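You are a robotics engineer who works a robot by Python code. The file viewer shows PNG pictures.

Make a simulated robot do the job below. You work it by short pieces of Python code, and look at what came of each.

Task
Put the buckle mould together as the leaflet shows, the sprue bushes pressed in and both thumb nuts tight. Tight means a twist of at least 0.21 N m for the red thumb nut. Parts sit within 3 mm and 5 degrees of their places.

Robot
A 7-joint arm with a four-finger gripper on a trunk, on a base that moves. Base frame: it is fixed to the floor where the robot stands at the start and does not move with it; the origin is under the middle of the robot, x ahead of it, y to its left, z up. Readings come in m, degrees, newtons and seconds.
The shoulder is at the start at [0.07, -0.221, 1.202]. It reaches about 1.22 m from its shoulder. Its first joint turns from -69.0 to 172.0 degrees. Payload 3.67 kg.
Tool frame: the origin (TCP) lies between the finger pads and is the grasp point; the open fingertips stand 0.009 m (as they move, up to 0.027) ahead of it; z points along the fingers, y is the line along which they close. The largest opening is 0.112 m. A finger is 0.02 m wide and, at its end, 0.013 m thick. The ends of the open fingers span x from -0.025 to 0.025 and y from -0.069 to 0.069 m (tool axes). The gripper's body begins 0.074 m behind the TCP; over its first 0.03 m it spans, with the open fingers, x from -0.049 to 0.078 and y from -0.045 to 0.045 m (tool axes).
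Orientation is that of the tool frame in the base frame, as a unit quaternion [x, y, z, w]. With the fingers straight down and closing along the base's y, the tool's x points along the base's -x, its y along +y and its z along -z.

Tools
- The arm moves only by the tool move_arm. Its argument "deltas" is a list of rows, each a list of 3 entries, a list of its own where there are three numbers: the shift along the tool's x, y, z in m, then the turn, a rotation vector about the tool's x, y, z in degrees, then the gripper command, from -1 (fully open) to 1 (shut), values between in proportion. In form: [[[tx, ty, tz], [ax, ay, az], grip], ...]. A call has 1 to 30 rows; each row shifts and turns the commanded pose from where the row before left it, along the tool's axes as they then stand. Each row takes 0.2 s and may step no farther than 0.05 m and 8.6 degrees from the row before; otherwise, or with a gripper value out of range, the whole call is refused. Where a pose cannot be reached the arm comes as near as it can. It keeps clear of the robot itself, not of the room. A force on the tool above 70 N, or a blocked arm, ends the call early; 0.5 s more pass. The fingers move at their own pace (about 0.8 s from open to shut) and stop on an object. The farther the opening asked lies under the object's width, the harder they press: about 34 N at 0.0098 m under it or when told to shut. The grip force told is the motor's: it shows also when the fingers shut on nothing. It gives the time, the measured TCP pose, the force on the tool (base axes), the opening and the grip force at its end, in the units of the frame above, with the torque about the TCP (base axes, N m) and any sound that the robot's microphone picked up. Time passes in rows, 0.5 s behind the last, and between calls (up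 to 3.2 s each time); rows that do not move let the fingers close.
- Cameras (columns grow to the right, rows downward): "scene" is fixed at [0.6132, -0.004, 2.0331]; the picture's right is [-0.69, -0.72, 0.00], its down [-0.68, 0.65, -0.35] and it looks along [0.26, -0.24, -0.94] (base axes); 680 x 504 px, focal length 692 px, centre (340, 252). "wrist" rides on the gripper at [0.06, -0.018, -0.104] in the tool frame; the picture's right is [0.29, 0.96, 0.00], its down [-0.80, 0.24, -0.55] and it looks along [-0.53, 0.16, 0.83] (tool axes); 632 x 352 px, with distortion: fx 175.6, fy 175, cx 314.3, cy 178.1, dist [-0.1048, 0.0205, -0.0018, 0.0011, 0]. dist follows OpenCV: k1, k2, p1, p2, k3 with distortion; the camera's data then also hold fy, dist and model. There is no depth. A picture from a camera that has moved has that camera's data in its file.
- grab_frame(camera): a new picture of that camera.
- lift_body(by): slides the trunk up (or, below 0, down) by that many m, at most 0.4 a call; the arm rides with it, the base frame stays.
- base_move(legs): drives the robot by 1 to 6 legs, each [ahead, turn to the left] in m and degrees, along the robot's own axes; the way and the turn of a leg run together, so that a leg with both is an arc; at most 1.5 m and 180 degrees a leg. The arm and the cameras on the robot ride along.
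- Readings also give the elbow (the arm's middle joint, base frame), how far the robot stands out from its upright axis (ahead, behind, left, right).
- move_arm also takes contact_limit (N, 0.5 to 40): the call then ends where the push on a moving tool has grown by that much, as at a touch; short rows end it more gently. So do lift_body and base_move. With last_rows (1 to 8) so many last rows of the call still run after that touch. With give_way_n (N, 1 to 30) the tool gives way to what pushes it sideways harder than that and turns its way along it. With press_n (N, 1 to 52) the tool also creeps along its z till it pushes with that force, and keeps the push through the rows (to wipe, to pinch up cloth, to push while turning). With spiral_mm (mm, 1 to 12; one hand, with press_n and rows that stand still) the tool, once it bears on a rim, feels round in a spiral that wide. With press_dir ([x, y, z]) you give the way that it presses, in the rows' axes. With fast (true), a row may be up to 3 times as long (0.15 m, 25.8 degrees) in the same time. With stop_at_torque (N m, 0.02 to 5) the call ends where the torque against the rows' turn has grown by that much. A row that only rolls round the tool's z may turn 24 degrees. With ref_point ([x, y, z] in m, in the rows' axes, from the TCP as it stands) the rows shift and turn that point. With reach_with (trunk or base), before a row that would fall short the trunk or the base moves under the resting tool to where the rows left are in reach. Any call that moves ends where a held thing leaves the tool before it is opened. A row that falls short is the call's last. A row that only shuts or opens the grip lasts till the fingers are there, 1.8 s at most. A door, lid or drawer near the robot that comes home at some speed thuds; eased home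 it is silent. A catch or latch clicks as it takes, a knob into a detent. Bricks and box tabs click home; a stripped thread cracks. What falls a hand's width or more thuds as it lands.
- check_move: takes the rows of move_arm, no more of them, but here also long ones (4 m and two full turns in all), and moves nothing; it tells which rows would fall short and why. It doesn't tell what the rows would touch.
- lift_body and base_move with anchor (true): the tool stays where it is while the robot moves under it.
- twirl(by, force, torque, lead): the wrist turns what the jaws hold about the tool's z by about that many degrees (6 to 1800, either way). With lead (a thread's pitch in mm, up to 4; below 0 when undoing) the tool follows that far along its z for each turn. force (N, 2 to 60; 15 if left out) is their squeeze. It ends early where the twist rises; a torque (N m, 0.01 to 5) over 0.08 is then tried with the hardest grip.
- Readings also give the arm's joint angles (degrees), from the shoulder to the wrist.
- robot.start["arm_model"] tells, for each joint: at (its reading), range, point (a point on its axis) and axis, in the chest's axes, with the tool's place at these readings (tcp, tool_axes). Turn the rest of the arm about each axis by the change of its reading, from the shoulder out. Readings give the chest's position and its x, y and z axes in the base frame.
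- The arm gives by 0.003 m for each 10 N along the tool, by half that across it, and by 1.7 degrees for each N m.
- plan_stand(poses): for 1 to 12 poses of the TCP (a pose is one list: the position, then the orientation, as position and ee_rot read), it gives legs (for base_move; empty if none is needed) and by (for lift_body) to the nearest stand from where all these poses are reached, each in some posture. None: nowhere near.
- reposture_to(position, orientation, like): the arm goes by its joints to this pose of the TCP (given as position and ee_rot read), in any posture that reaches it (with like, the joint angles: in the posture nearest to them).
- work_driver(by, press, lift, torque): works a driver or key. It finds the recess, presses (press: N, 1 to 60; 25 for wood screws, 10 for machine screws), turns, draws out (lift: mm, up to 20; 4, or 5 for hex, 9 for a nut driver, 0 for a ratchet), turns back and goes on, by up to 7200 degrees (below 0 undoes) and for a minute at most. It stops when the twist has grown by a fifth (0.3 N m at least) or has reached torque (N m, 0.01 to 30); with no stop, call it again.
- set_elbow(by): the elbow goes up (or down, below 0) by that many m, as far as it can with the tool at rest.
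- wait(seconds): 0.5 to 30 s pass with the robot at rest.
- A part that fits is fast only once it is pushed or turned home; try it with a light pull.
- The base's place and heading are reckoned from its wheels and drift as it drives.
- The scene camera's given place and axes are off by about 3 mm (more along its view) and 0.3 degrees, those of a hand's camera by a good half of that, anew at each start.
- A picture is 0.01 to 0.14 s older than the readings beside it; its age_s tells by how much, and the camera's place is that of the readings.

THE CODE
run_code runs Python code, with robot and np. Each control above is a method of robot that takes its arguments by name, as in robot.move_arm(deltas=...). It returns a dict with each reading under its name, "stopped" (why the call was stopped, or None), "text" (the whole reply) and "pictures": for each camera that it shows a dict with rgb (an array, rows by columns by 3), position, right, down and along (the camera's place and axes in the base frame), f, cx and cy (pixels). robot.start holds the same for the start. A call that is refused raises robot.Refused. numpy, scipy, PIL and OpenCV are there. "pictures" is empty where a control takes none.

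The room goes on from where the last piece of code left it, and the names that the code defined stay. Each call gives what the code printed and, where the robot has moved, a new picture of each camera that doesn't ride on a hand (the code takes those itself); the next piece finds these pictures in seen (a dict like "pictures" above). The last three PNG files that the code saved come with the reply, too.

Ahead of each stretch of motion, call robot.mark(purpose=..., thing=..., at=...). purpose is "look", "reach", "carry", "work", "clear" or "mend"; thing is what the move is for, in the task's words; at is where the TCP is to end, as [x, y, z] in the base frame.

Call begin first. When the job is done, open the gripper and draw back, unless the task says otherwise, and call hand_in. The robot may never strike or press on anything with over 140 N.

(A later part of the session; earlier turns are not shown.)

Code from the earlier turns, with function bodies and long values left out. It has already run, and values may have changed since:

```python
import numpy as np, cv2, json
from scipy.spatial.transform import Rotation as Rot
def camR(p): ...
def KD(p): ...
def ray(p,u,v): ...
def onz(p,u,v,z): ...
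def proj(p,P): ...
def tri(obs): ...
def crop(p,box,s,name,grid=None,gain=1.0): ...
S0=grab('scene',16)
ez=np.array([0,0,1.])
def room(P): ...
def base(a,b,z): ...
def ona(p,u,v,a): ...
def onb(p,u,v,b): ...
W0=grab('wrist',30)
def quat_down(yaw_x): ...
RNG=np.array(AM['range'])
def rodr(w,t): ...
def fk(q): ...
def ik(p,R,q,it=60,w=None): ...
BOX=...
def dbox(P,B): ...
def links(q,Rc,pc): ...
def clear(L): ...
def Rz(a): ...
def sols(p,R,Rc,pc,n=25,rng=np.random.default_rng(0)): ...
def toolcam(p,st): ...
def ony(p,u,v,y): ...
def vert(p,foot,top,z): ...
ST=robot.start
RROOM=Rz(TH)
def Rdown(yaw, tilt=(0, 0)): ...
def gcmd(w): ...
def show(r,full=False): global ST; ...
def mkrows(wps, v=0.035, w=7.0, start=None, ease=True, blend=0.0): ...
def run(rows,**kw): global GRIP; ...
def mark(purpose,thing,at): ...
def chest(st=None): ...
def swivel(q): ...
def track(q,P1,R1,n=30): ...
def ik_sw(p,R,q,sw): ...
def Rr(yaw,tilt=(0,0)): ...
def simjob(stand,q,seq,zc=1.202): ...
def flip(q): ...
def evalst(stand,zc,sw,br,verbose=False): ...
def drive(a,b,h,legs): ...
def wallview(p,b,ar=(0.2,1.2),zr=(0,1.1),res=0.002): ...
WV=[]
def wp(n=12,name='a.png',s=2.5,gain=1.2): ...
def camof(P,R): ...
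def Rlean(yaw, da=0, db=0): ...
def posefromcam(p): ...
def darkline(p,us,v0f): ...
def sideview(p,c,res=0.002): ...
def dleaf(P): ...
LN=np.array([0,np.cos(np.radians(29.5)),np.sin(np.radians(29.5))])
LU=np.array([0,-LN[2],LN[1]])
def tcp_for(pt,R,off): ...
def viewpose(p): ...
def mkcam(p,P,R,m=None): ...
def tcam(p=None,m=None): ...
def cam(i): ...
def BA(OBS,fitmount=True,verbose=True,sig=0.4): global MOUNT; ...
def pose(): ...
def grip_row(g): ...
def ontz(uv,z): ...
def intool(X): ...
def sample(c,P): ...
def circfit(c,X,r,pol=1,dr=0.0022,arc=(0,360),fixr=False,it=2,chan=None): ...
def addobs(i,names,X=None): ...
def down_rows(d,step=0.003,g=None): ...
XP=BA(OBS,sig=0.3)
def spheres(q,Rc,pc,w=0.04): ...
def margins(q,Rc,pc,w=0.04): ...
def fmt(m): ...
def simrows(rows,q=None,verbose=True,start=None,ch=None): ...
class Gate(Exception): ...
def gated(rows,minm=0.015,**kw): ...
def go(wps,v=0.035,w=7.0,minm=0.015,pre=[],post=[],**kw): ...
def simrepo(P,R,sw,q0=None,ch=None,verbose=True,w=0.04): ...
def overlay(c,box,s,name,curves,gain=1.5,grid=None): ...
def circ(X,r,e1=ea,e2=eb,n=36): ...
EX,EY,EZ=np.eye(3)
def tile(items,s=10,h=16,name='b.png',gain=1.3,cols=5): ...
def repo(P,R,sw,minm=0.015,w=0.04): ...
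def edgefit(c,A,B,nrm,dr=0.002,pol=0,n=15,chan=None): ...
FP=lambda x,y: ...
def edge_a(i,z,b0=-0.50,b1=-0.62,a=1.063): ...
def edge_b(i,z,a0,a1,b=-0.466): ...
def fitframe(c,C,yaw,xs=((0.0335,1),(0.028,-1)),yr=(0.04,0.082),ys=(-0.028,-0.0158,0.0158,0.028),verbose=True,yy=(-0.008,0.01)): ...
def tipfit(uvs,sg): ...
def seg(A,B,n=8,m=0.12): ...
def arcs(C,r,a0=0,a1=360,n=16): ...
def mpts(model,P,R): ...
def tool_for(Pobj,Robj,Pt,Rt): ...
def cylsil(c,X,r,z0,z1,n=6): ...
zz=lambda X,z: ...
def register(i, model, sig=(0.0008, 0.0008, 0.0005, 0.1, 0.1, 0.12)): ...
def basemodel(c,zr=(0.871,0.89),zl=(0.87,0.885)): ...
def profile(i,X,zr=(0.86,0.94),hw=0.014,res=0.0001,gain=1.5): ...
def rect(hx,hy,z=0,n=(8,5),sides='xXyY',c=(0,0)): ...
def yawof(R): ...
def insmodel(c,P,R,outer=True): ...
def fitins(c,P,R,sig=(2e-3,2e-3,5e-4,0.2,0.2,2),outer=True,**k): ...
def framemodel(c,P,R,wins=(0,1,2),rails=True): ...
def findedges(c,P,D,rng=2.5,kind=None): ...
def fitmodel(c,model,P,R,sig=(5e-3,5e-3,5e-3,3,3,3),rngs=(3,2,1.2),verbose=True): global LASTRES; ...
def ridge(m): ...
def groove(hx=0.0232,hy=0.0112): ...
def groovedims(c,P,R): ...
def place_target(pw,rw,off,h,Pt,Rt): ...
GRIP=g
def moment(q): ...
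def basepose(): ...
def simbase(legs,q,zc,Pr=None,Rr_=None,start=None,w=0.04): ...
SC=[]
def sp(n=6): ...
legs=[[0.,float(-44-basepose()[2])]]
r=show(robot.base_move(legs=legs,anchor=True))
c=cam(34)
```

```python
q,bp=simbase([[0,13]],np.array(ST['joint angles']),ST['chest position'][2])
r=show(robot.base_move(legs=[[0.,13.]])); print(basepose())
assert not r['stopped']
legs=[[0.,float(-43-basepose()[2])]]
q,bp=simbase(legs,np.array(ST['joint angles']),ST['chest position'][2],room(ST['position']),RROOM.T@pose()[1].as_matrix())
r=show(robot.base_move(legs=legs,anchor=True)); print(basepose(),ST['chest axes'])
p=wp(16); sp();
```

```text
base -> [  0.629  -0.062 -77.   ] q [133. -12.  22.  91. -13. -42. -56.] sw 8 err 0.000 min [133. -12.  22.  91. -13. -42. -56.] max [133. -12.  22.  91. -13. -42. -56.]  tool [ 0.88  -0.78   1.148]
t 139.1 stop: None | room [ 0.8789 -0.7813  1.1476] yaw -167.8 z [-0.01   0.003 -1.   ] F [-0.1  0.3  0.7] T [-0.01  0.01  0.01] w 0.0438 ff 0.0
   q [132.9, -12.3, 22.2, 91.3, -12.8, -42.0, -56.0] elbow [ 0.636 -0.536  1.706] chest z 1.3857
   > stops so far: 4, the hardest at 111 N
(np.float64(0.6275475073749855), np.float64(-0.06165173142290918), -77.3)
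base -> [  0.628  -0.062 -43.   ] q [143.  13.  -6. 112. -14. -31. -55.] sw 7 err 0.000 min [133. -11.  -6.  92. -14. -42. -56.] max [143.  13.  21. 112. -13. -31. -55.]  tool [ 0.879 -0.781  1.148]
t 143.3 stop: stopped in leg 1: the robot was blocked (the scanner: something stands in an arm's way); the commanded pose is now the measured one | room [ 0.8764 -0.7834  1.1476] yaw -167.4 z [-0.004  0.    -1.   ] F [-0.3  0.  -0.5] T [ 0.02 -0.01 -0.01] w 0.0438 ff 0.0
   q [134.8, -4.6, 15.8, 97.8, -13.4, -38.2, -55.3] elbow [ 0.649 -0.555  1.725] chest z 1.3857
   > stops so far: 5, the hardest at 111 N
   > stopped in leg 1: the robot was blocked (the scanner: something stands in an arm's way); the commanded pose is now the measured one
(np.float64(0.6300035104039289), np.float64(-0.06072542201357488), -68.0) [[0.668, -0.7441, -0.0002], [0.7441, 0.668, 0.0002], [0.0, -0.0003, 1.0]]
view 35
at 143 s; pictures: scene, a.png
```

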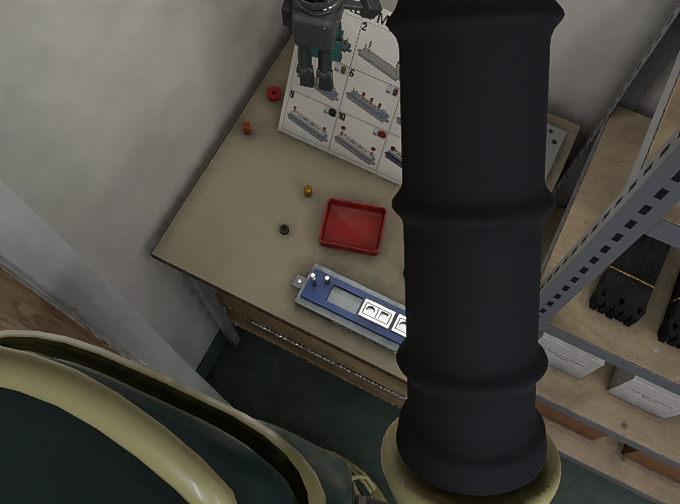

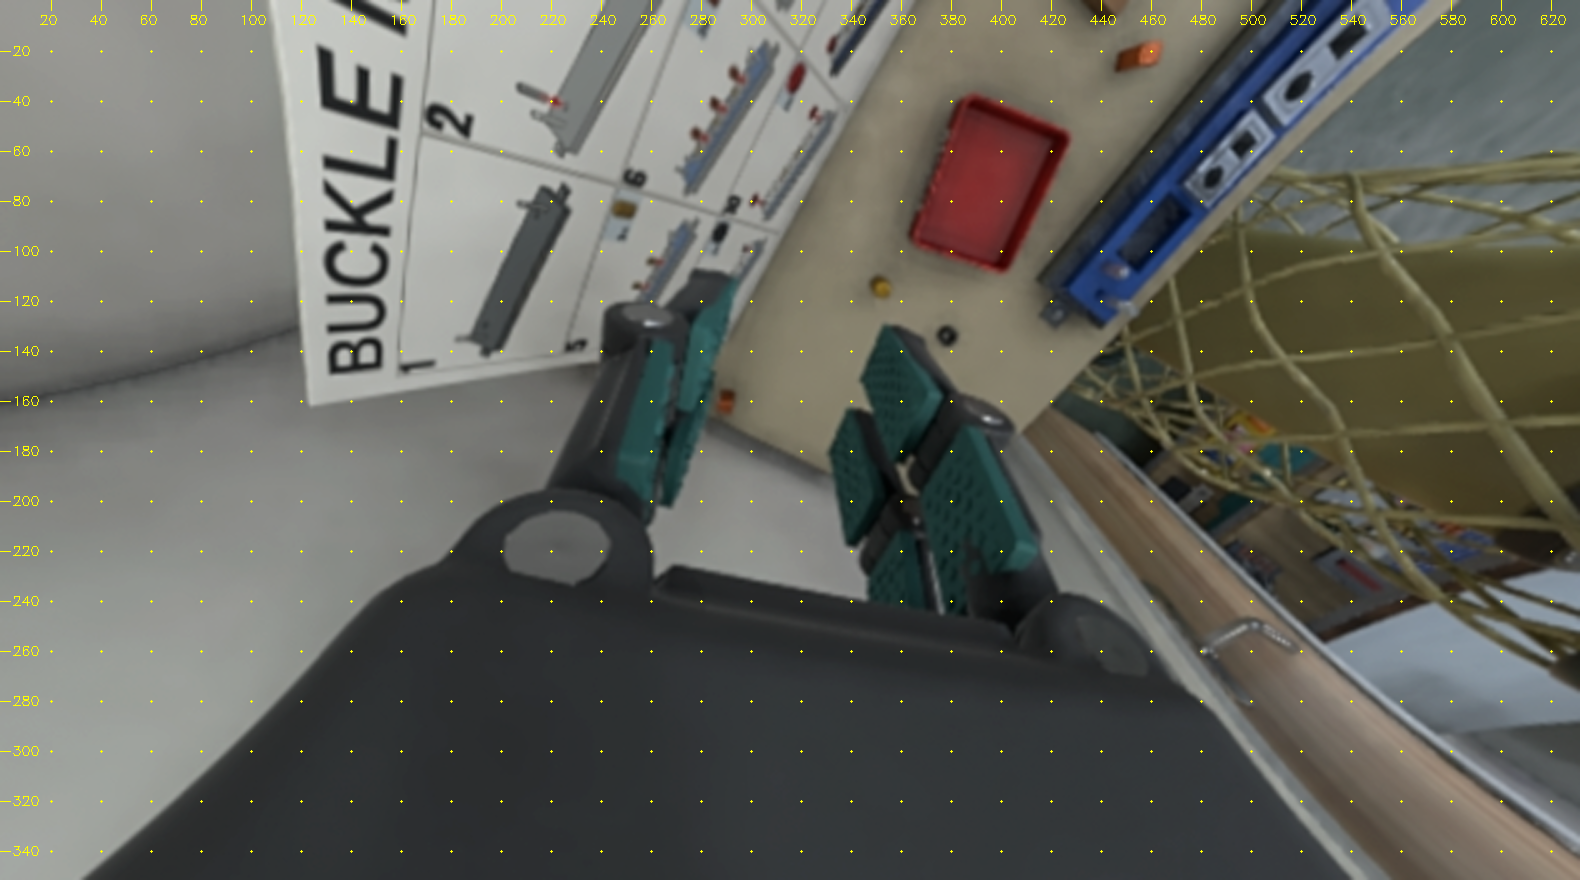

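```python
def shiftboxes(da,db):
    global LOFF
    for k,B in BOX.items(): BOX[k]=(B[0]+da,B[1]+da,B[2]+db,B[3]+db,B[4],B[5])
    LOFF=LOFF+np.array([da,db,0])
LOFF=np.zeros(3)
def dleaf(P):
    Q=P-LOFF-np.array([0,-0.792,0.848]); X=np.stack([Q[...,0],Q@LU,Q@LN],-1); return dbox(X,(0.553,0.985,0,0.308,-0.004,0))
shiftboxes(0.005,0)
P=base(0.575,-0.80,1.21); R=Rdown(155)
q,_,_=simrows(mkrows([(P,R,None)])); q,bp=simbase([[0.03,24]],q,1.385)
go([(P,R,None)],minm=0.04)
r=show(robot.base_move(legs=[[0.03,24.]])); print(basepose(),ST['chest axes'])
p=wp(16); sp();
```

```text
sim 10 rows q [149.   9.  -6. 115.  -9. -34. -46.] sw 5 err 0.000 dq 3 | rack 14 | elbow [ 0.48 -0.52  1.81]
base -> [  0.647  -0.085 -44.   ] q [149.   9.  -6. 115.  -9. -34. -46.] sw 5 err 0.000 min [149.   9.  -6. 115.  -9. -34. -46.] max [149.   9.  -6. 115.  -9. -34. -46.] rack 23 tool [ 0.894 -0.781  1.21 ]
sim 10 rows q [149.   9.  -6. 115.  -9. -34. -46.] sw 5 err 0.000 dq 3 | rack 14 | elbow [ 0.48 -0.52  1.81]
Traceback (most recent call last):
  File "code83", line 12, in <module>
    go([(P,R,None)],minm=0.04)
    ~~^^^^^^^^^^^^^^^^^^^^^^^^
  File "code34", line 28, in go
    def go(wps,v=0.035,w=7.0,minm=0.015,pre=[],post=[],**kw): return gated(pre+mkrows(wps,v,w)+post,minm,**kw)
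                                                                     ~~~~~^^^^^^^^^^^^^^^^^^^^^^^^^^^^^^^^^^^^
  File "code34", line 22, in gated
    if m<minm or e>0.002: raise Gate('clearance %.3f err %.3f'%(m,e))
                          ^^^^^^^^^^^^^^^^^^^^^^^^^^^^^^^^^^^^^^^^^^^
Gate: clearance 0.014 err 0.000
at 143 s; pictures: none, as the robot has not moved
```

```python
P=base(0.645,-0.775,1.21); R=Rdown(152)
q,_,_=simrows(mkrows([(P,R,None)])); q,bp=simbase([[0.03,24]],q,1.385)
go([(P,R,None)],minm=0.04)
r=show(robot.base_move(legs=[[0.03,24.]])); print(basepose(),ST['chest axes'])
p=wp(16); sp();
```

```text
sim 8 rows q [149.   4.  -1. 115.  -4. -34. -39.] sw 2 err 0.000 dq 3 |  | elbow [ 0.53 -0.5   1.81]
base -> [  0.647  -0.085 -44.   ] q [149.   4.  -1. 115.  -4. -34. -39.] sw 2 err 0.000 min [149.   4.  -1. 115.  -4. -34. -39.] max [149.   4.  -1. 115.  -4. -34. -39.]  tool [ 0.948 -0.73   1.209]
sim 8 rows q [149.   4.  -1. 115.  -4. -34. -39.] sw 2 err 0.000 dq 3 |  | elbow [ 0.53 -0.5   1.81]
t 144.3 stop: stopped in row 3: the arm was blocked (forearm on something outside); the commanded pose is now the measured one | room [ 0.8504 -0.7785  1.1548] yaw -172.0 z [-0.008 -0.003 -1.   ] F [ 0.3  0.8 -0.8] T [ 0.    0.01 -0.04] w 0.0438 ff 0.1
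   q [136.6, -3.6, 14.2, 100.6, -12.3, -37.3, -53.0] elbow [ 0.634 -0.551  1.738] chest z 1.3841
   > joints allow a turn about the tool's z of: [60.0, -160.0]
   > the forearm leant on something, up to 34 N
   > stops so far: 6, the hardest at 111 N
   > stopped in row 3: the arm was blocked (forearm on something outside); the commanded pose is now the measured one
Traceback (most recent call last):
  File "code84", line 4, in <module>
    go([(P,R,None)],minm=0.04)
    ~~^^^^^^^^^^^^^^^^^^^^^^^^
  File "code34", line 28, in go
    def go(wps,v=0.035,w=7.0,minm=0.015,pre=[],post=[],**kw): return gated(pre+mkrows(wps,v,w)+post,minm,**kw)
                                                                     ~~~~~^^^^^^^^^^^^^^^^^^^^^^^^^^^^^^^^^^^^
  File "code34", line 26, in gated
    if r['stopped'] and 'contact_limit' not in kw: raise Gate(r['stopped'])
                                                   ^^^^^^^^^^^^^^^^^^^^^^^^
Gate: stopped in row 3: the arm was blocked (forearm on something outside); the commanded pose is now the measured one
at 144 s; pictures: scene
```

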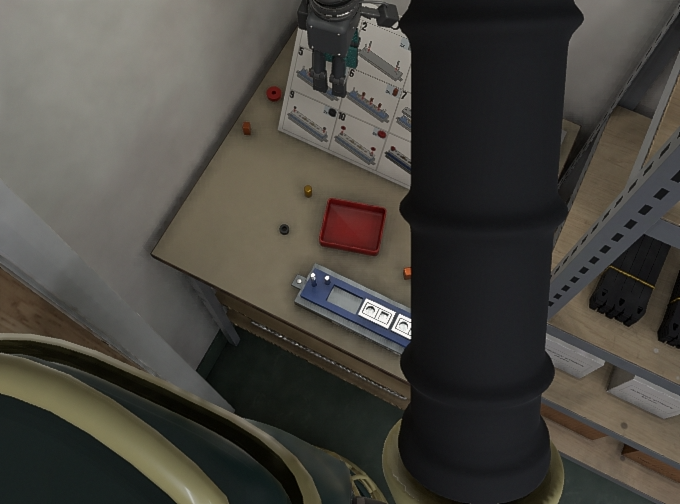

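```python
CONTACT=dict(ST)
mark('mend','arm away from the thing overhead',np.array(ST['position'])-0.12*ez)
show(robot.lift_body(by=-0.12))
BOX['cab']=(0.45,1.2,-1.2,-0.73,1.53,2.4)
def Rpoint(az,el,roll):
    z=np.array([np.cos(np.radians(el))*np.cos(np.radians(az)),np.cos(np.radians(el))*np.sin(np.radians(az)),np.sin(np.radians(el))])
    x=np.cross(z,[0,0,1.]); x/=np.linalg.norm(x); y=np.cross(z,x)
    return Rot.from_matrix(RROOM@np.array([x,y,z]).T)*Rot.from_rotvec([0,0,np.radians(roll)])
for az,el,roll in((-90,15,0),(-100,15,-15)):
    R=Rpoint(az,el,roll); P=base(0.76,-0.53,1.17)+R.apply([0,0,0.2215]); print(camof(P,R),room(R.apply(EX)),room(P))
    simrows(mkrows([(P,R,None)],w=8))
    cc=mkcam(W0,P,R); print(proj(cc,[base(a,b,1.55) for a in(0.5,0.75,1.05) for b in(-0.73,-1.09)]).round())
```

```text
t 146.3 stop: None | room [ 0.849  -0.7813  1.0343] yaw -172.2 z [-0.006  0.001 -1.   ] F [ 0.7 -0.4  0. ] T [-0.04  0.   -0.02] w 0.0438 ff 0.0
   q [136.3, -3.6, 14.3, 100.5, -12.6, -37.2, -52.7] elbow [ 0.634 -0.552  1.618] chest z 1.2695
   > the forearm leant on something, up to 10 N
   > stops so far: 6, the hardest at 111 N
(array([ 0.7   , -0.6388,  1.2178]), array([ 0.5309, -0.8453,  0.0606])) [-1. -0.  0.] [ 0.76   -0.744   1.2273]
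sim 15 rows q [145. -23.  13. 135.  48.  94. -87.] sw -11 err 0.054 dq 36 | cab 40 | elbow [ 0.76 -0.41  1.64]
[[41367258. 59727554.]
 [     242.      -89.]
 [    -275.      -80.]
 [     233.       61.]
 [     105.      236.]
 [     228.      160.]]
(array([ 0.6893, -0.6241,  1.2322]), array([ 0.3114, -0.9479, -0.0668])) [-0.9396  0.2337  0.25  ] [ 0.7228 -0.7407  1.2273]
sim 15 rows q [ 145.  -23.   13.  135.   57.   94. -104.] sw -11 err 0.143 dq 79 | cab 41 | elbow [ 0.76 -0.41  1.64]
[[-14112408. -35434853.]
 [      272.       -24.]
 [    -1128.      -676.]
 [      225.        75.]
 [     -133.       241.]
 [      188.       165.]]
at 146 s; pictures: scene
```

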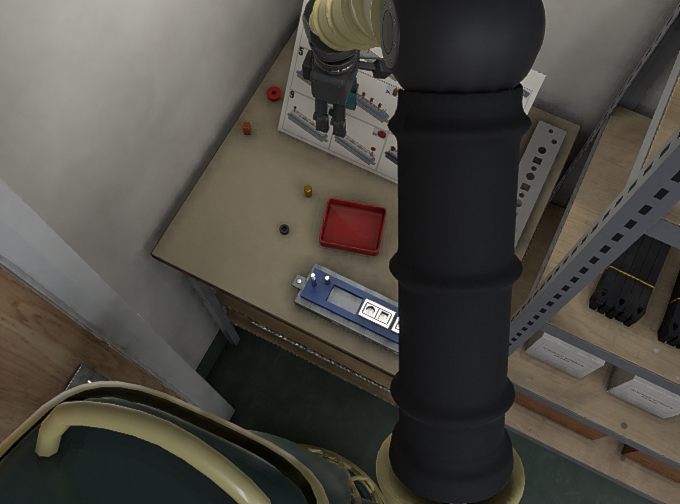

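```python
import inspect
names=['grab','wp','sp','cam','tcam','proj','ray','onz','tri','crop','ortho','overlay','tile','circ','circfit','edgefit','sample','BA','addobs','register','fitmodel','seg','arcs','rect','ridge','cylsil','mpts','framemodel','place_target','tool_for','tcp_for','intool','yawof','zz','Rdown','Rlean','Rpoint','Rr','gcmd','grip_row','down_rows','mkrows','run','gated','go','repo','simrows','simrepo','simbase','basepose','drive','fk','ik','ik_sw','swivel','track','spheres','margins','fmt','dleaf','shiftboxes','moment','chest','pose','show','mark','base','room']
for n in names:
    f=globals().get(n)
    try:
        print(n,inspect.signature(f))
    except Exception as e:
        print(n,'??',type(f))
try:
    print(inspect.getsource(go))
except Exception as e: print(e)
print(BOX)
print({k:v for k,v in ST.items() if k not in('pictures','text')})
```

```text
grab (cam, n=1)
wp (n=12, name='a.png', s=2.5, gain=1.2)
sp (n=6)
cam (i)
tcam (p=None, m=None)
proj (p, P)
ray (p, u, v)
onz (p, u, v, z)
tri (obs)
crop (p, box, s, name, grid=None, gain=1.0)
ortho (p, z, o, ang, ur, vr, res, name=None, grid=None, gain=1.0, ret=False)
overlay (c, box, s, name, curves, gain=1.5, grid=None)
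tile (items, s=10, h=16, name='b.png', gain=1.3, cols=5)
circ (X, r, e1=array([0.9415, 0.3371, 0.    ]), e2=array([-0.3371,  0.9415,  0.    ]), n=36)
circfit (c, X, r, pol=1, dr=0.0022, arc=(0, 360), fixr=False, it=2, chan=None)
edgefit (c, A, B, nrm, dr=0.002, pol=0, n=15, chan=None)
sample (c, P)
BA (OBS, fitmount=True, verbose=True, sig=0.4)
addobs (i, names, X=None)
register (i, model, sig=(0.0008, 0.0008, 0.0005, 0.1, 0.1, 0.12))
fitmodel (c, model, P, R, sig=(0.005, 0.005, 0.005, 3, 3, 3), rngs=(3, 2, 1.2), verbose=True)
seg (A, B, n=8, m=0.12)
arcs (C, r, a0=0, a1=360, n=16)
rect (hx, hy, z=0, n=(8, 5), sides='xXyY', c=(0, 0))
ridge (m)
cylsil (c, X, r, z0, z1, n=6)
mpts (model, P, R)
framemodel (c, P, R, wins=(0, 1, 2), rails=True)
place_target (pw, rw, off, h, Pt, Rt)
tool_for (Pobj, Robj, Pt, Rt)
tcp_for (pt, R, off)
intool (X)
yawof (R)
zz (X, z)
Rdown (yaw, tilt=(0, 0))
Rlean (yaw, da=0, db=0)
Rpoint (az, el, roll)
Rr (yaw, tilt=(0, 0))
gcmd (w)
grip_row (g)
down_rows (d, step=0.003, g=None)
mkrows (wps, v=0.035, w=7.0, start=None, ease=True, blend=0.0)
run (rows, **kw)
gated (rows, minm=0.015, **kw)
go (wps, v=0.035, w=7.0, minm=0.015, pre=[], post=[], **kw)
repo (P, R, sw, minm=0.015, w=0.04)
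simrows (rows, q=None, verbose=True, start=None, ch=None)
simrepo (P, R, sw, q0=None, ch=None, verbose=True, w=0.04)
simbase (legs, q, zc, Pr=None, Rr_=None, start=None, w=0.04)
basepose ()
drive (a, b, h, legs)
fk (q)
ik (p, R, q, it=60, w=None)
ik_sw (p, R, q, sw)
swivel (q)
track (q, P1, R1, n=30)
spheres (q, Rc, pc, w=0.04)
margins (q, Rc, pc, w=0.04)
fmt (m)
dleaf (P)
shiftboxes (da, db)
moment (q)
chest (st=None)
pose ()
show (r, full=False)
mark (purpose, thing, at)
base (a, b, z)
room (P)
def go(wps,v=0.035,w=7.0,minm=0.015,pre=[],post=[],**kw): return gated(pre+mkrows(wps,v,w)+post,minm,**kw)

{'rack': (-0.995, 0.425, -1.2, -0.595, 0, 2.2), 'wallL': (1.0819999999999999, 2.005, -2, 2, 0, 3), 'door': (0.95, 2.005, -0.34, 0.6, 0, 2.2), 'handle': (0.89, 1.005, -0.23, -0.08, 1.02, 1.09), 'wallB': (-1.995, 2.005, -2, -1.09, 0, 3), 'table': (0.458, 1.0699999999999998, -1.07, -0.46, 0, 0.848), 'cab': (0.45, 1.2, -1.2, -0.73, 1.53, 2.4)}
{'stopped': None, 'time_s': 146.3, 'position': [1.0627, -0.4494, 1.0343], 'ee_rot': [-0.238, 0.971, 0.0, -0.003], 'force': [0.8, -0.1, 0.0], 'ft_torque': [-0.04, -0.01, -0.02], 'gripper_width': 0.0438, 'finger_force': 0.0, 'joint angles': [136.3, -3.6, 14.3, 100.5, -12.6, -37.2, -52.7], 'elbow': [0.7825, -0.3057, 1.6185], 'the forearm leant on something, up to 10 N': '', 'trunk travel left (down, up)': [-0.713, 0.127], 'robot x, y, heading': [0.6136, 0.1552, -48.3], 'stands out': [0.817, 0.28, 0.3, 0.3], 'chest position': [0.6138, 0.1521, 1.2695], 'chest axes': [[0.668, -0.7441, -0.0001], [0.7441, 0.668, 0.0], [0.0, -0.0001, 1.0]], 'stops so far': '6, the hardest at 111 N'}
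at 146 s; pictures: none, as the robot has not moved
```

```python
c=wp(8,'a.png',s=2.2)
sp()
from PIL import Image
Image.fromarray(np.clip(SC['rgb'],0,255).astype(np.uint8)).resize((1360,1008),Image.BICUBIC).save('b.png')
print(len(WV), XP.keys())
for k,v in XP.items(): print(k,room(v).round(4))
```

```text
view 36
Traceback (most recent call last):
  File "code89", line 4, in <module>
    Image.fromarray(np.clip(SC['rgb'],0,255).astype(np.uint8)).resize((1360,1008),Image.BICUBIC).save('b.png')
                            ~~^^^^^^^
TypeError: list indices must be integers or slices, not str
at 146 s; pictures: a.png
```

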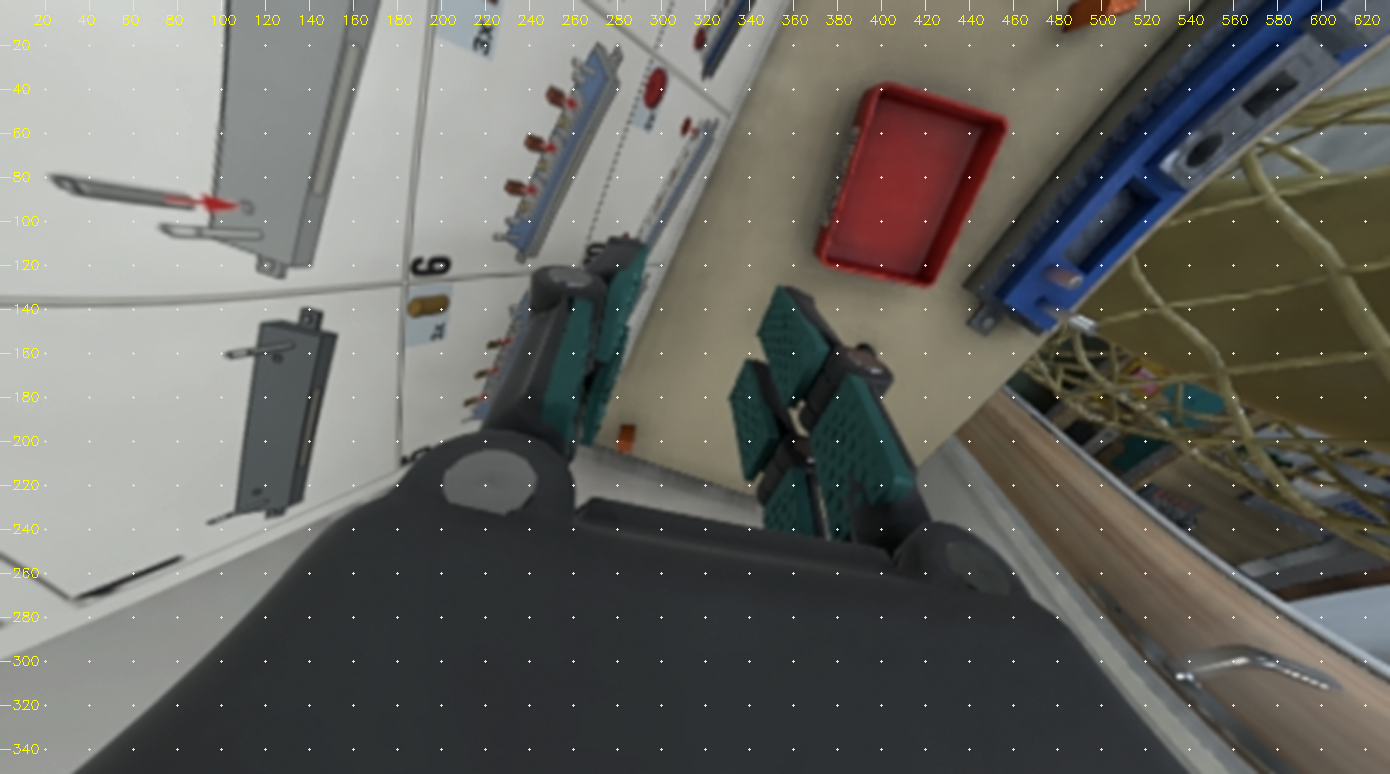

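```python
print(type(SC),len(SC))
s=SC[-1]
Image.fromarray(np.clip(s['flt']*1.2,0,255).astype(np.uint8)).resize((1360,1008),Image.BICUBIC).save('b.png')
Image.fromarray(np.clip(S0['flt']*1.2 if 'flt' in S0 else S0['rgb']*1.2,0,255).astype(np.uint8)).resize((1360,1008),Image.BICUBIC).save('a.png')
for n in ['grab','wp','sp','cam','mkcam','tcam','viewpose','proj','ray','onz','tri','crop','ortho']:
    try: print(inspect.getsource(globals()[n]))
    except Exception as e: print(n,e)
for k,v in XP.items(): print(k,room(v).round(4))
print(room(s['position']),room(S0['position']))
```

```text
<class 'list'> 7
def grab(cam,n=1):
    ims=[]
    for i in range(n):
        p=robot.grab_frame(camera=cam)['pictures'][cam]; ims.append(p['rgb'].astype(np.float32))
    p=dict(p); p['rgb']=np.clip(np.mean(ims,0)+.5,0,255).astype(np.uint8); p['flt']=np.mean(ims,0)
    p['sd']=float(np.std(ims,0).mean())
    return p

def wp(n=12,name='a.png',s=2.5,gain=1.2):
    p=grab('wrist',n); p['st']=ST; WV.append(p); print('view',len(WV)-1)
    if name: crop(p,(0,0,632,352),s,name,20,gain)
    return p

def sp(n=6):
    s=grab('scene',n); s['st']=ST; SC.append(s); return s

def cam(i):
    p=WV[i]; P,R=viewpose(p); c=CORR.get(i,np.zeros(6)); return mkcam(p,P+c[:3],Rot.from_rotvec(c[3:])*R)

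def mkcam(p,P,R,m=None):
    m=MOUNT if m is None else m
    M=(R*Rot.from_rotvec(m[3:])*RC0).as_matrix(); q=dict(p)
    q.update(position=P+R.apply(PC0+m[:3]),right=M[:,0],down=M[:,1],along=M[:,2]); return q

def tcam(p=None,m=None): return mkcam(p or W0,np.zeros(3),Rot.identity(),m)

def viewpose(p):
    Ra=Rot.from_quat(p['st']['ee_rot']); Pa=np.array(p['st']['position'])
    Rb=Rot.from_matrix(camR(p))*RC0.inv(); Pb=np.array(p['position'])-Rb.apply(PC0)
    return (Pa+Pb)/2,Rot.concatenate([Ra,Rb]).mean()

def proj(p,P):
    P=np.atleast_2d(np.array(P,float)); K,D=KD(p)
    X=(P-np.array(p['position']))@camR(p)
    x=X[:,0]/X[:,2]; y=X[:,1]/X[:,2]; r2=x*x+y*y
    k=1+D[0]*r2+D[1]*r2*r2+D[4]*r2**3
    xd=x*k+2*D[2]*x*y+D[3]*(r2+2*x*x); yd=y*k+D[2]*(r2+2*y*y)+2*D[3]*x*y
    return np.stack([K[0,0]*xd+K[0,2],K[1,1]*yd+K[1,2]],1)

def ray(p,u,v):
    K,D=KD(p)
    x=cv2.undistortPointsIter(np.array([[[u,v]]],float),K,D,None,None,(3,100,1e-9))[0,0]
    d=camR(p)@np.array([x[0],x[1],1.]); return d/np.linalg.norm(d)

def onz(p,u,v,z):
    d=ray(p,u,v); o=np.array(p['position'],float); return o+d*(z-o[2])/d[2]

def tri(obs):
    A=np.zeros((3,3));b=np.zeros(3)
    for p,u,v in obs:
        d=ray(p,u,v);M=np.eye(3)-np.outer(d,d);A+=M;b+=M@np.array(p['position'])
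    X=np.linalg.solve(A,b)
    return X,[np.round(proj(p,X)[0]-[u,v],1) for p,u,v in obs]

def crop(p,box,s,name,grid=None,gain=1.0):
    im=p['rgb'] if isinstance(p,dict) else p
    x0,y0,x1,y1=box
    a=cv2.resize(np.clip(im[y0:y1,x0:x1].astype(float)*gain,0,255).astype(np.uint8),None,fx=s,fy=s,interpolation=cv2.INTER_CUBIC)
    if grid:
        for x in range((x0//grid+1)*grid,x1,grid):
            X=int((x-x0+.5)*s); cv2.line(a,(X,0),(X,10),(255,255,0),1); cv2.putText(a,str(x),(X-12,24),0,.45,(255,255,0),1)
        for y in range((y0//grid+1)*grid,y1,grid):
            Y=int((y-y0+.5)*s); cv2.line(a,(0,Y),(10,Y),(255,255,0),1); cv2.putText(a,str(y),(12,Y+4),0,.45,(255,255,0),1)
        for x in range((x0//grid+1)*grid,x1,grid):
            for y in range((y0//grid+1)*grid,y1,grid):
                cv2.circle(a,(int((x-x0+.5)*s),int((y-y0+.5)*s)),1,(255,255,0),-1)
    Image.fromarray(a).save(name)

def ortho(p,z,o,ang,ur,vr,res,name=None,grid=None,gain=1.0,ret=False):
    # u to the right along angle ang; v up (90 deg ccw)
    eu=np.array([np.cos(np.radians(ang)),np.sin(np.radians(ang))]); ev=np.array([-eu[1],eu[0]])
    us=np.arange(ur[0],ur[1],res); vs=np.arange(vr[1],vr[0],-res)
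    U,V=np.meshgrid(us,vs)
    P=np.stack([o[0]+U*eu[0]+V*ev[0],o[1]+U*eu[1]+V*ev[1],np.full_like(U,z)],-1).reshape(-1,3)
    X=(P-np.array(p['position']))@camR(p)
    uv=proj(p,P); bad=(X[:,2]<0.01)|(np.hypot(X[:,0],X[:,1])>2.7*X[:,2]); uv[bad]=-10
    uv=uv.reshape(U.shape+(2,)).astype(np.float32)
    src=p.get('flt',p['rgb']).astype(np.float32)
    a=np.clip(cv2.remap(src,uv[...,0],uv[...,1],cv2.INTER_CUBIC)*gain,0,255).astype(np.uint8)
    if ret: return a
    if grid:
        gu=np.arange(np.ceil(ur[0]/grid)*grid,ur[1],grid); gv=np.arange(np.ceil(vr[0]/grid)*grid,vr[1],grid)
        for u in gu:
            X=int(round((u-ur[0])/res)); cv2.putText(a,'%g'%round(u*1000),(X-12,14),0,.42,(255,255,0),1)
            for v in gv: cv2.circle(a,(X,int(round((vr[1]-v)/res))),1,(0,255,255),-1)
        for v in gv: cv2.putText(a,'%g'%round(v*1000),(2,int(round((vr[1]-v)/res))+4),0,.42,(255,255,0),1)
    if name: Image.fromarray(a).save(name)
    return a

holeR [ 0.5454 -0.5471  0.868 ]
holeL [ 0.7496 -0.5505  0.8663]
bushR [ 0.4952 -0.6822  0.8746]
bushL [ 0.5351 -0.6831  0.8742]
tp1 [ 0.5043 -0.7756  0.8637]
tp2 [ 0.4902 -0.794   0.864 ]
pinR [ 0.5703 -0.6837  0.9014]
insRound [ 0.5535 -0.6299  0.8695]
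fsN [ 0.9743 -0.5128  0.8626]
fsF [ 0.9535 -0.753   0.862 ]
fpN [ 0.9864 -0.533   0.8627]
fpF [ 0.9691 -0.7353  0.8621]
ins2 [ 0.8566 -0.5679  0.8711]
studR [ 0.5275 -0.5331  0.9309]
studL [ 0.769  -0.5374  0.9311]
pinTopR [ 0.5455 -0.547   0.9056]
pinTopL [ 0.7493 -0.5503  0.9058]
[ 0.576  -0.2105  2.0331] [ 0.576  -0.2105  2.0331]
at 146 s; pictures: b.png, a.png
```

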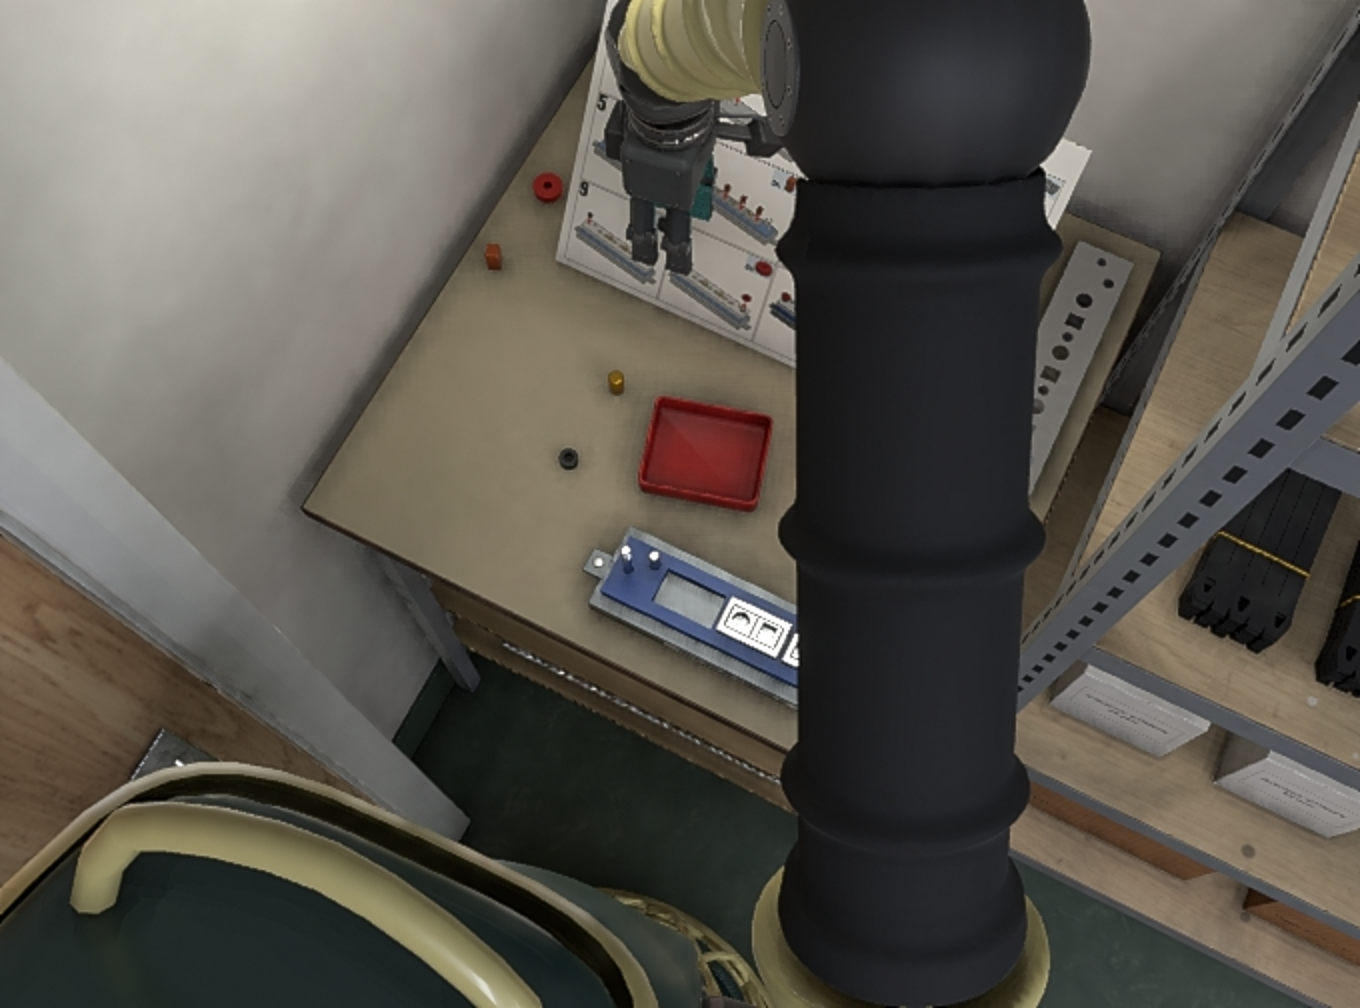

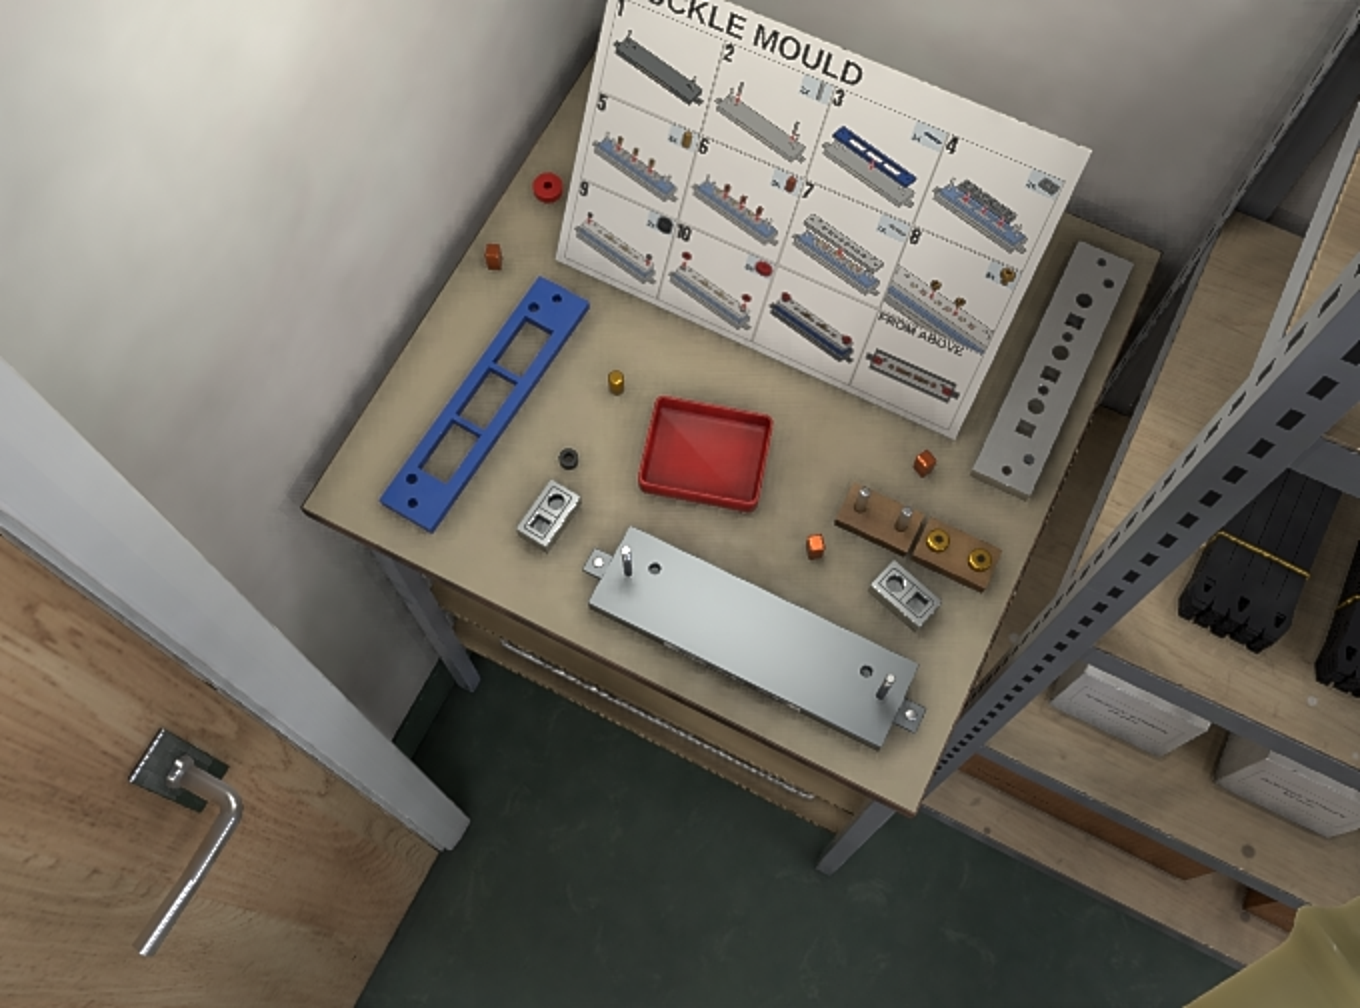

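```python
print(RNG)
q0=np.array(ST['joint angles']); Rc,pc=chest(); Rcr=RROOM.T@Rc; pcr=room(pc)
print([ (Rcr@p+pcr).round(3).tolist() for p in fk(q0)[2]])
from matplotlib.path import Path as MPath
```

```text
[[ -66.  170.]
 [ -23.  147.]
 [-147.  147.]
 [   2.  144.]
 [-164.  164.]
 [-115.  115.]
 [-172.  172.]]
[[0.53, -0.18, 1.27], [0.451, -0.212, 1.27], [0.5, -0.308, 1.382], [0.634, -0.552, 1.62], [0.714, -0.642, 1.518], [0.852, -0.781, 1.257], [0.852, -0.781, 1.202]]
Traceback (most recent call last):
  File "code91", line 4, in <module>
    from matplotlib.path import Path as MPath
ModuleNotFoundError: No module named 'matplotlib'
at 146 s; pictures: none, as the robot has not moved
```

```python
POLY=np.array([(15,352),(130,260),(185,215),(200,195),(250,120),(420,120),(470,270),(545,352)],np.float32)
TC=tcam()
def visible(q,X,Rcr=Rcr,pcr=pcr):
    P,Rm,_,_=fk(q); P=Rcr@P+pcr; Rm=Rcr@Rm; Xt=(X-P)@Rm
    Z=(Xt-TC['position'])@camR(TC); uv=proj(TC,Xt)
    ok=(Z[:,2]>0.02)&(np.hypot(Z[:,0],Z[:,1])<2.4*Z[:,2])&(uv[:,0]>8)&(uv[:,0]<624)&(uv[:,1]>8)&(uv[:,1]<344)
    return np.array([o and cv2.pointPolygonTest(POLY,(float(u),float(v)),False)<0 for o,(u,v) in zip(ok,uv)])
TG=np.array([[0.76,-0.77,1.47],[0.76,-0.72,1.55],[0.74,-0.66,1.66],[0.76,-1.09,1.5],[0.6,-0.74,1.52],[0.95,-0.74,1.52],[0.6,-1.09,1.5],[1.0,-1.09,1.5]])
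BOX['cab']=(0.45,1.2,-1.2,-0.76,1.48,2.4); BOX['cab2']=(0.45,1.2,-1.2,-0.72,1.56,2.4); BOX['cab3']=(0.45,1.2,-1.2,-0.67,1.66,2.4)
print(fmt(margins(q0,Rcr,pcr)))
rng=np.random.default_rng(0); res=[]
for it in range(40000):
    q=q0+rng.normal(size=7)*[6,10,20,12,40,50,50]
    if (q<RNG[:,0]+3).any() or (q>RNG[:,1]-3).any(): continue
    v=visible(q,TG)
    if v[:4].all():
        m=min(min(margins(q0+s*(q-q0),Rcr,pcr).values()) for s in (0.25,0.5,0.75,1))
        if m>0.025: res.append((np.abs((q-q0)*[2,2,1.5,2,1,1,0.6]).sum()-15*v.sum(),q,v.sum(),m))
res.sort(key=lambda r:r[0])
for c_,q,n,m in res[:12]:
    P,Rm,pts,_=fk(q); print(round(c_),q.round(),n,round(m,3),'tcp',(Rcr@P+pcr).round(2),'z',(Rcr@Rm)[:,2].round(2),'x',(Rcr@Rm)[:,0].round(2),'wrist',(Rcr@pts[5]+pcr).round(2))
```

```text
cab 33 cab2 32 cab3 51
at 146 s; pictures: none, as the robot has not moved
```

```python
import time
t0=time.time(); res=[]; cnt=0
for it in range(200000):
    if time.time()-t0>50: break
    q=q0+np.r_[rng.normal(size=4)*[8,10,20,15]+[0,0,0,15],0,0,0]; q[4]=rng.uniform(-100,100); q[5]=rng.uniform(-112,112); q[6]=rng.uniform(-169,169)
    if (q<RNG[:,0]+3).any() or (q>RNG[:,1]-3).any(): continue
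    P,Rm,_,_=fk(q)
    if (Rcr@Rm)[2,2]<-0.55: continue
    v=visible(q,TG)
    if v[:2].all() and v[3]:
        cnt+=1
        m=min(min(margins(q0+s*(q-q0),Rcr,pcr).values()) for s in (0.25,0.5,0.75,1))
        if m>0.015: res.append((np.abs((q-q0)*[2,2,1.5,2,1,1,0.6]).sum()-15*v.sum(),q,v,m))
res.sort(key=lambda r:r[0]); print(it,cnt,len(res))
for c_,q,n,m in res[:14]:
    P,Rm,pts,_=fk(q); print(round(c_),q.round(),n.astype(int),round(m,3),'tcp',(Rcr@P+pcr).round(2),'z',(Rcr@Rm)[:,2].round(2),'x',(Rcr@Rm)[:,0].round(2),'wrist',(Rcr@pts[5]+pcr).round(2))
```

```text
123464 174 94
151 [133.  -4.  25. 114.  23. 103. -54.] [1 1 1 1 0 0 1 0] 0.045 tcp [ 0.91 -0.84  1.27] z [ 0.13 -0.9   0.41] x [-0.42 -0.43 -0.8 ] wrist [ 0.88 -0.64  1.18]
154 [128.  -4.  15. 114.   8. 110. -52.] [1 1 1 1 0 0 0 0] 0.017 tcp [ 0.86 -0.86  1.23] z [ 0.27 -0.8   0.53] x [-0.46 -0.59 -0.66] wrist [ 0.8  -0.68  1.11]
155 [134.  -7.   7. 130.  -7. 106. -51.] [1 1 1 1 0 0 0 1] 0.038 tcp [ 0.83 -0.77  1.2 ] z [ 0.59 -0.73  0.34] x [-0.47 -0.65 -0.59] wrist [ 0.7  -0.61  1.12]
162 [132. -11.  10. 116.  20.  99. -42.] [1 1 1 1 0 0 1 0] 0.018 tcp [ 0.85 -0.87  1.21] z [ 0.24 -0.89  0.39] x [-0.5  -0.46 -0.74] wrist [ 0.79 -0.67  1.13]
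168 [138.  -5.  18. 133.   0.  98. -46.] [1 1 0 1 0 0 0 1] 0.055 tcp [ 0.88 -0.73  1.21] z [ 0.58 -0.78  0.23] x [-0.39 -0.51 -0.77] wrist [ 0.75 -0.56  1.16]
169 [134. -10.  16. 118.  32. 106. -56.] [1 1 1 1 0 0 1 0] 0.04 tcp [ 0.84 -0.84  1.25] z [ 0.04 -0.89  0.45] x [-0.65 -0.37 -0.66] wrist [ 0.83 -0.64  1.15]
178 [138. -13.  14. 121.  21.  94. -36.] [1 1 0 1 0 0 1 0] 0.051 tcp [ 0.87 -0.83  1.24] z [ 0.3  -0.9   0.32] x [-0.39 -0.42 -0.82] wrist [ 0.81 -0.63  1.17]
183 [130. -16.  13. 126.   6. 104. -35.] [1 1 1 1 0 0 0 1] 0.048 tcp [ 0.91 -0.74  1.15] z [ 0.57 -0.77  0.29] x [-0.31 -0.53 -0.79] wrist [ 0.78 -0.57  1.09]
187 [131. -20.  14.  97.  40. 112. -37.] [1 1 1 1 0 0 0 1] 0.025 tcp [ 0.94 -0.86  1.33] z [-0.1 -0.7  0.7] x [-0.29 -0.66 -0.7 ] wrist [ 0.96 -0.71  1.17]
187 [139. -10.  12. 121.  23. 110. -56.] [1 1 1 1 0 0 0 0] 0.043 tcp [ 0.82 -0.82  1.31] z [ 0.14 -0.81  0.57] x [-0.66 -0.51 -0.56] wrist [ 0.79 -0.65  1.18]
188 [137.   9.  19. 121.   1. 110. -75.] [1 1 1 1 0 0 0 0] 0.023 tcp [ 0.8  -0.85  1.33] z [ 0.21 -0.79  0.58] x [-0.66 -0.55 -0.51] wrist [ 0.75 -0.67  1.2 ]
189 [139.   6.  14. 131.  -4. 100. -79.] [1 1 0 1 0 0 0 1] 0.034 tcp [ 0.79 -0.8   1.25] z [ 0.44 -0.83  0.33] x [-0.74 -0.55 -0.39] wrist [ 0.7  -0.62  1.18]
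189 [136. -17.   8. 118.  38. 102. -51.] [1 1 1 1 0 0 1 0] 0.029 tcp [ 0.8  -0.85  1.25] z [ 0.01 -0.88  0.47] x [-0.71 -0.34 -0.62] wrist [ 0.8  -0.65  1.15]
189 [ 138.  -17.   16.  123.  -93.  -99. -124.] [1 1 1 1 0 0 1 0] 0.062 tcp [ 0.68 -0.74  1.19] z [-0.67 -0.72  0.19] x [ 0.64 -0.68 -0.36] wrist [ 0.83 -0.58  1.15]
at 146 s; pictures: none, as the robot has not moved
```

```python
def score(q):
    if (q<RNG[:,0]+4).any() or (q>RNG[:,1]-4).any(): return 1e9,None
    v=visible(q,TG)
    if not(v[:4].all()): return 1e9,None
    m=min(min(margins(q0+s*(q-q0),Rcr,pcr).values()) for s in (0.15,0.3,0.45,0.6,0.8,1))
    return np.abs((q-q0)*[2,2,1.5,2,1,1,0.6]).sum()-8*v.sum()+max(0,0.036-m)*1e4,(v.astype(int),m)
out=[]
for c_,q,n,m in res[:3]+res[13:14]:
    b,inf=score(q)
    for it in range(1500):
        q2=q+rng.normal(size=7)*[1,1.5,2,2,4,3,4]*(rng.random(7)<0.5); s,i2=score(q2)
        if s<b: b,q,inf=s,q2,i2
    P,Rm,pts,_=fk(q); print(round(b),q.round(),inf,'tcp',(Rcr@P+pcr).round(2),'z',(Rcr@Rm)[:,2].round(2),'x',(Rcr@Rm)[:,0].round(2),'wrist',(Rcr@pts[5]+pcr).round(2),'elbow',(Rcr@pts[3]+pcr).round(2)); out.append(q)
```

```text
153 [137.  -3.  20. 108.  14. 105. -51.] (array([1, 1, 1, 1, 0, 0, 0, 1]), np.float64(0.03597500151110982)) tcp [ 0.9  -0.88  1.37] z [ 0.16 -0.76  0.63] x [-0.35 -0.64 -0.68] wrist [ 0.86 -0.71  1.23] elbow [ 0.64 -0.55  1.62]
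159 [131.  -3.  21. 111.  -2. 103. -46.] (array([1, 1, 1, 1, 0, 0, 0, 1]), np.float64(0.03627802998033103)) tcp [ 0.95 -0.83  1.29] z [ 0.43 -0.71  0.55] x [-0.17 -0.67 -0.73] wrist [ 0.86 -0.68  1.16] elbow [ 0.64 -0.58  1.58]
147 [135.  -1.  14. 121. -11.  96. -46.] (array([1, 1, 1, 1, 0, 0, 0, 1]), np.float64(0.03728220148173471)) tcp [ 0.9  -0.82  1.25] z [ 0.61 -0.69  0.39] x [-0.27 -0.64 -0.71] wrist [ 0.76 -0.66  1.16] elbow [ 0.62 -0.57  1.61]
163 [ 136.  -18.   14.  100.  -87.  -96. -118.] (array([1, 1, 1, 1, 0, 0, 1, 0]), np.float64(0.042071622076725)) tcp [ 0.77 -0.84  1.24] z [-0.76 -0.64  0.12] x [ 0.65 -0.76  0.09] wrist [ 0.94 -0.7   1.22] elbow [ 0.75 -0.48  1.6 ]
at 146 s; pictures: none, as the robot has not moved
```

```python
qL=out[2]; P,Rm,_,_=fk(qL); PL=Rc@P+pc; RL=Rot.from_matrix(Rc@Rm)
mark('look','the thing above the leaflet, on the way to the third insert',PL)
r=show(robot.reposture_to(position=[float(x) for x in PL],orientation=[float(x) for x in RL.as_quat()],like=[float(x) for x in qL]))
c=wp(10,'a.png',s=2.2,gain=1.3)
```

```text
Traceback (most recent call last):
  File "code95", line 3, in <module>
    r=show(robot.reposture_to(position=[float(x) for x in PL],orientation=[float(x) for x in RL.as_quat()],like=[float(x) for x in qL]))
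           ~~~~~~~~~~~~~~~~~~^^^^^^^^^^^^^^^^^^^^^^^^^^^^^^^^^^^^^^^^^^^^^^^^^^^^^^^^^^^^^^^^^^^^^^^^^^^^^^^^^^^^^^^^^^^^^^^^^^^^^^^^^^
Refused: it found no way there; nothing moved
at 146 s; pictures: scene
```

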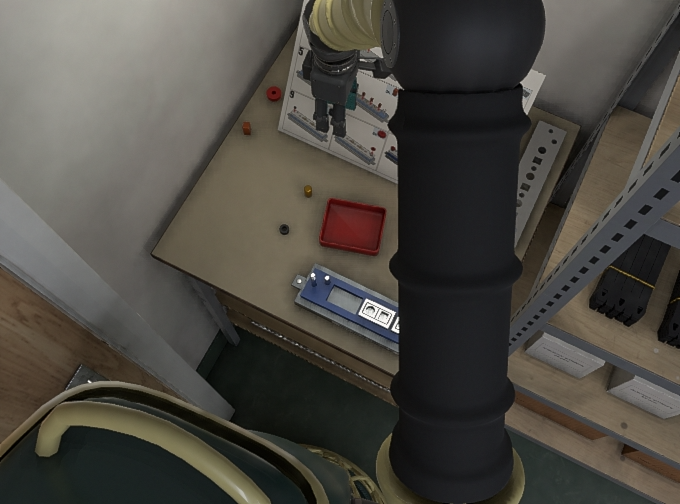

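```python
def qpose(q,ch=None):
    Rc,pc=ch or chest(); P,Rm,_,_=fk(q); return Rc@P+pc,Rot.from_matrix(Rc@Rm)
def qrows(qs,n=20,g=None,start=None):
    P0,R0=start or pose(); rows=[]; g=GRIP if g is None else g
    for q in qs:
        P,R=qpose(q); rows.append([[float(x) for x in R0.inv().apply(P-P0)],[float(x) for x in np.degrees((R0.inv()*R).as_rotvec())],float(g)]); P0,R0=P,R
    return rows
for qL in out:
    qs=[q0+s*(qL-q0) for s in np.linspace(0,1,23)[1:]]
    rows=qrows(qs); simrows(rows)
    print(qL.round(),robot.check_move(deltas=rows)['text'][:700]); print()
```

```text
sim 22 rows q [139. -11.  14. 108.  21. 102. -43.] sw 1 err 0.000 dq 7 | cab 34 cab2 32 cab3 50 leaf 35 | elbow [ 0.69 -0.51  1.63]
[137.  -3.  20. 108.  14. 105. -51.] every row is in reach

sim 22 rows q [131.  -2.  22. 111.  -3. 103. -47.] sw 15 err 0.000 dq 6 | wallL 50 cab 35 cab2 33 cab3 47 leaf 35 | elbow [ 0.64 -0.59  1.58]
[131.  -3.  21. 111.  -2. 103. -46.] every row is in reach

sim 22 rows q [133.   5.  18. 121. -15.  95. -52.] sw 17 err 0.000 dq 6 | cab 36 cab2 34 cab3 27 leaf 36 | elbow [ 0.57 -0.6   1.6 ]
[135.  -1.  14. 121. -11.  96. -46.] every row is in reach

sim 22 rows q [ 137.  -23.   10.  100.  -84.  -91. -118.] sw -9 err 0.000 dq 4 | cab 36 cab2 36 cab3 54 | elbow [ 0.78 -0.46  1.6 ]
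[ 136.  -18.   14.  100.  -87.  -96. -118.] every row is in reach
at 146 s; pictures: scene
```

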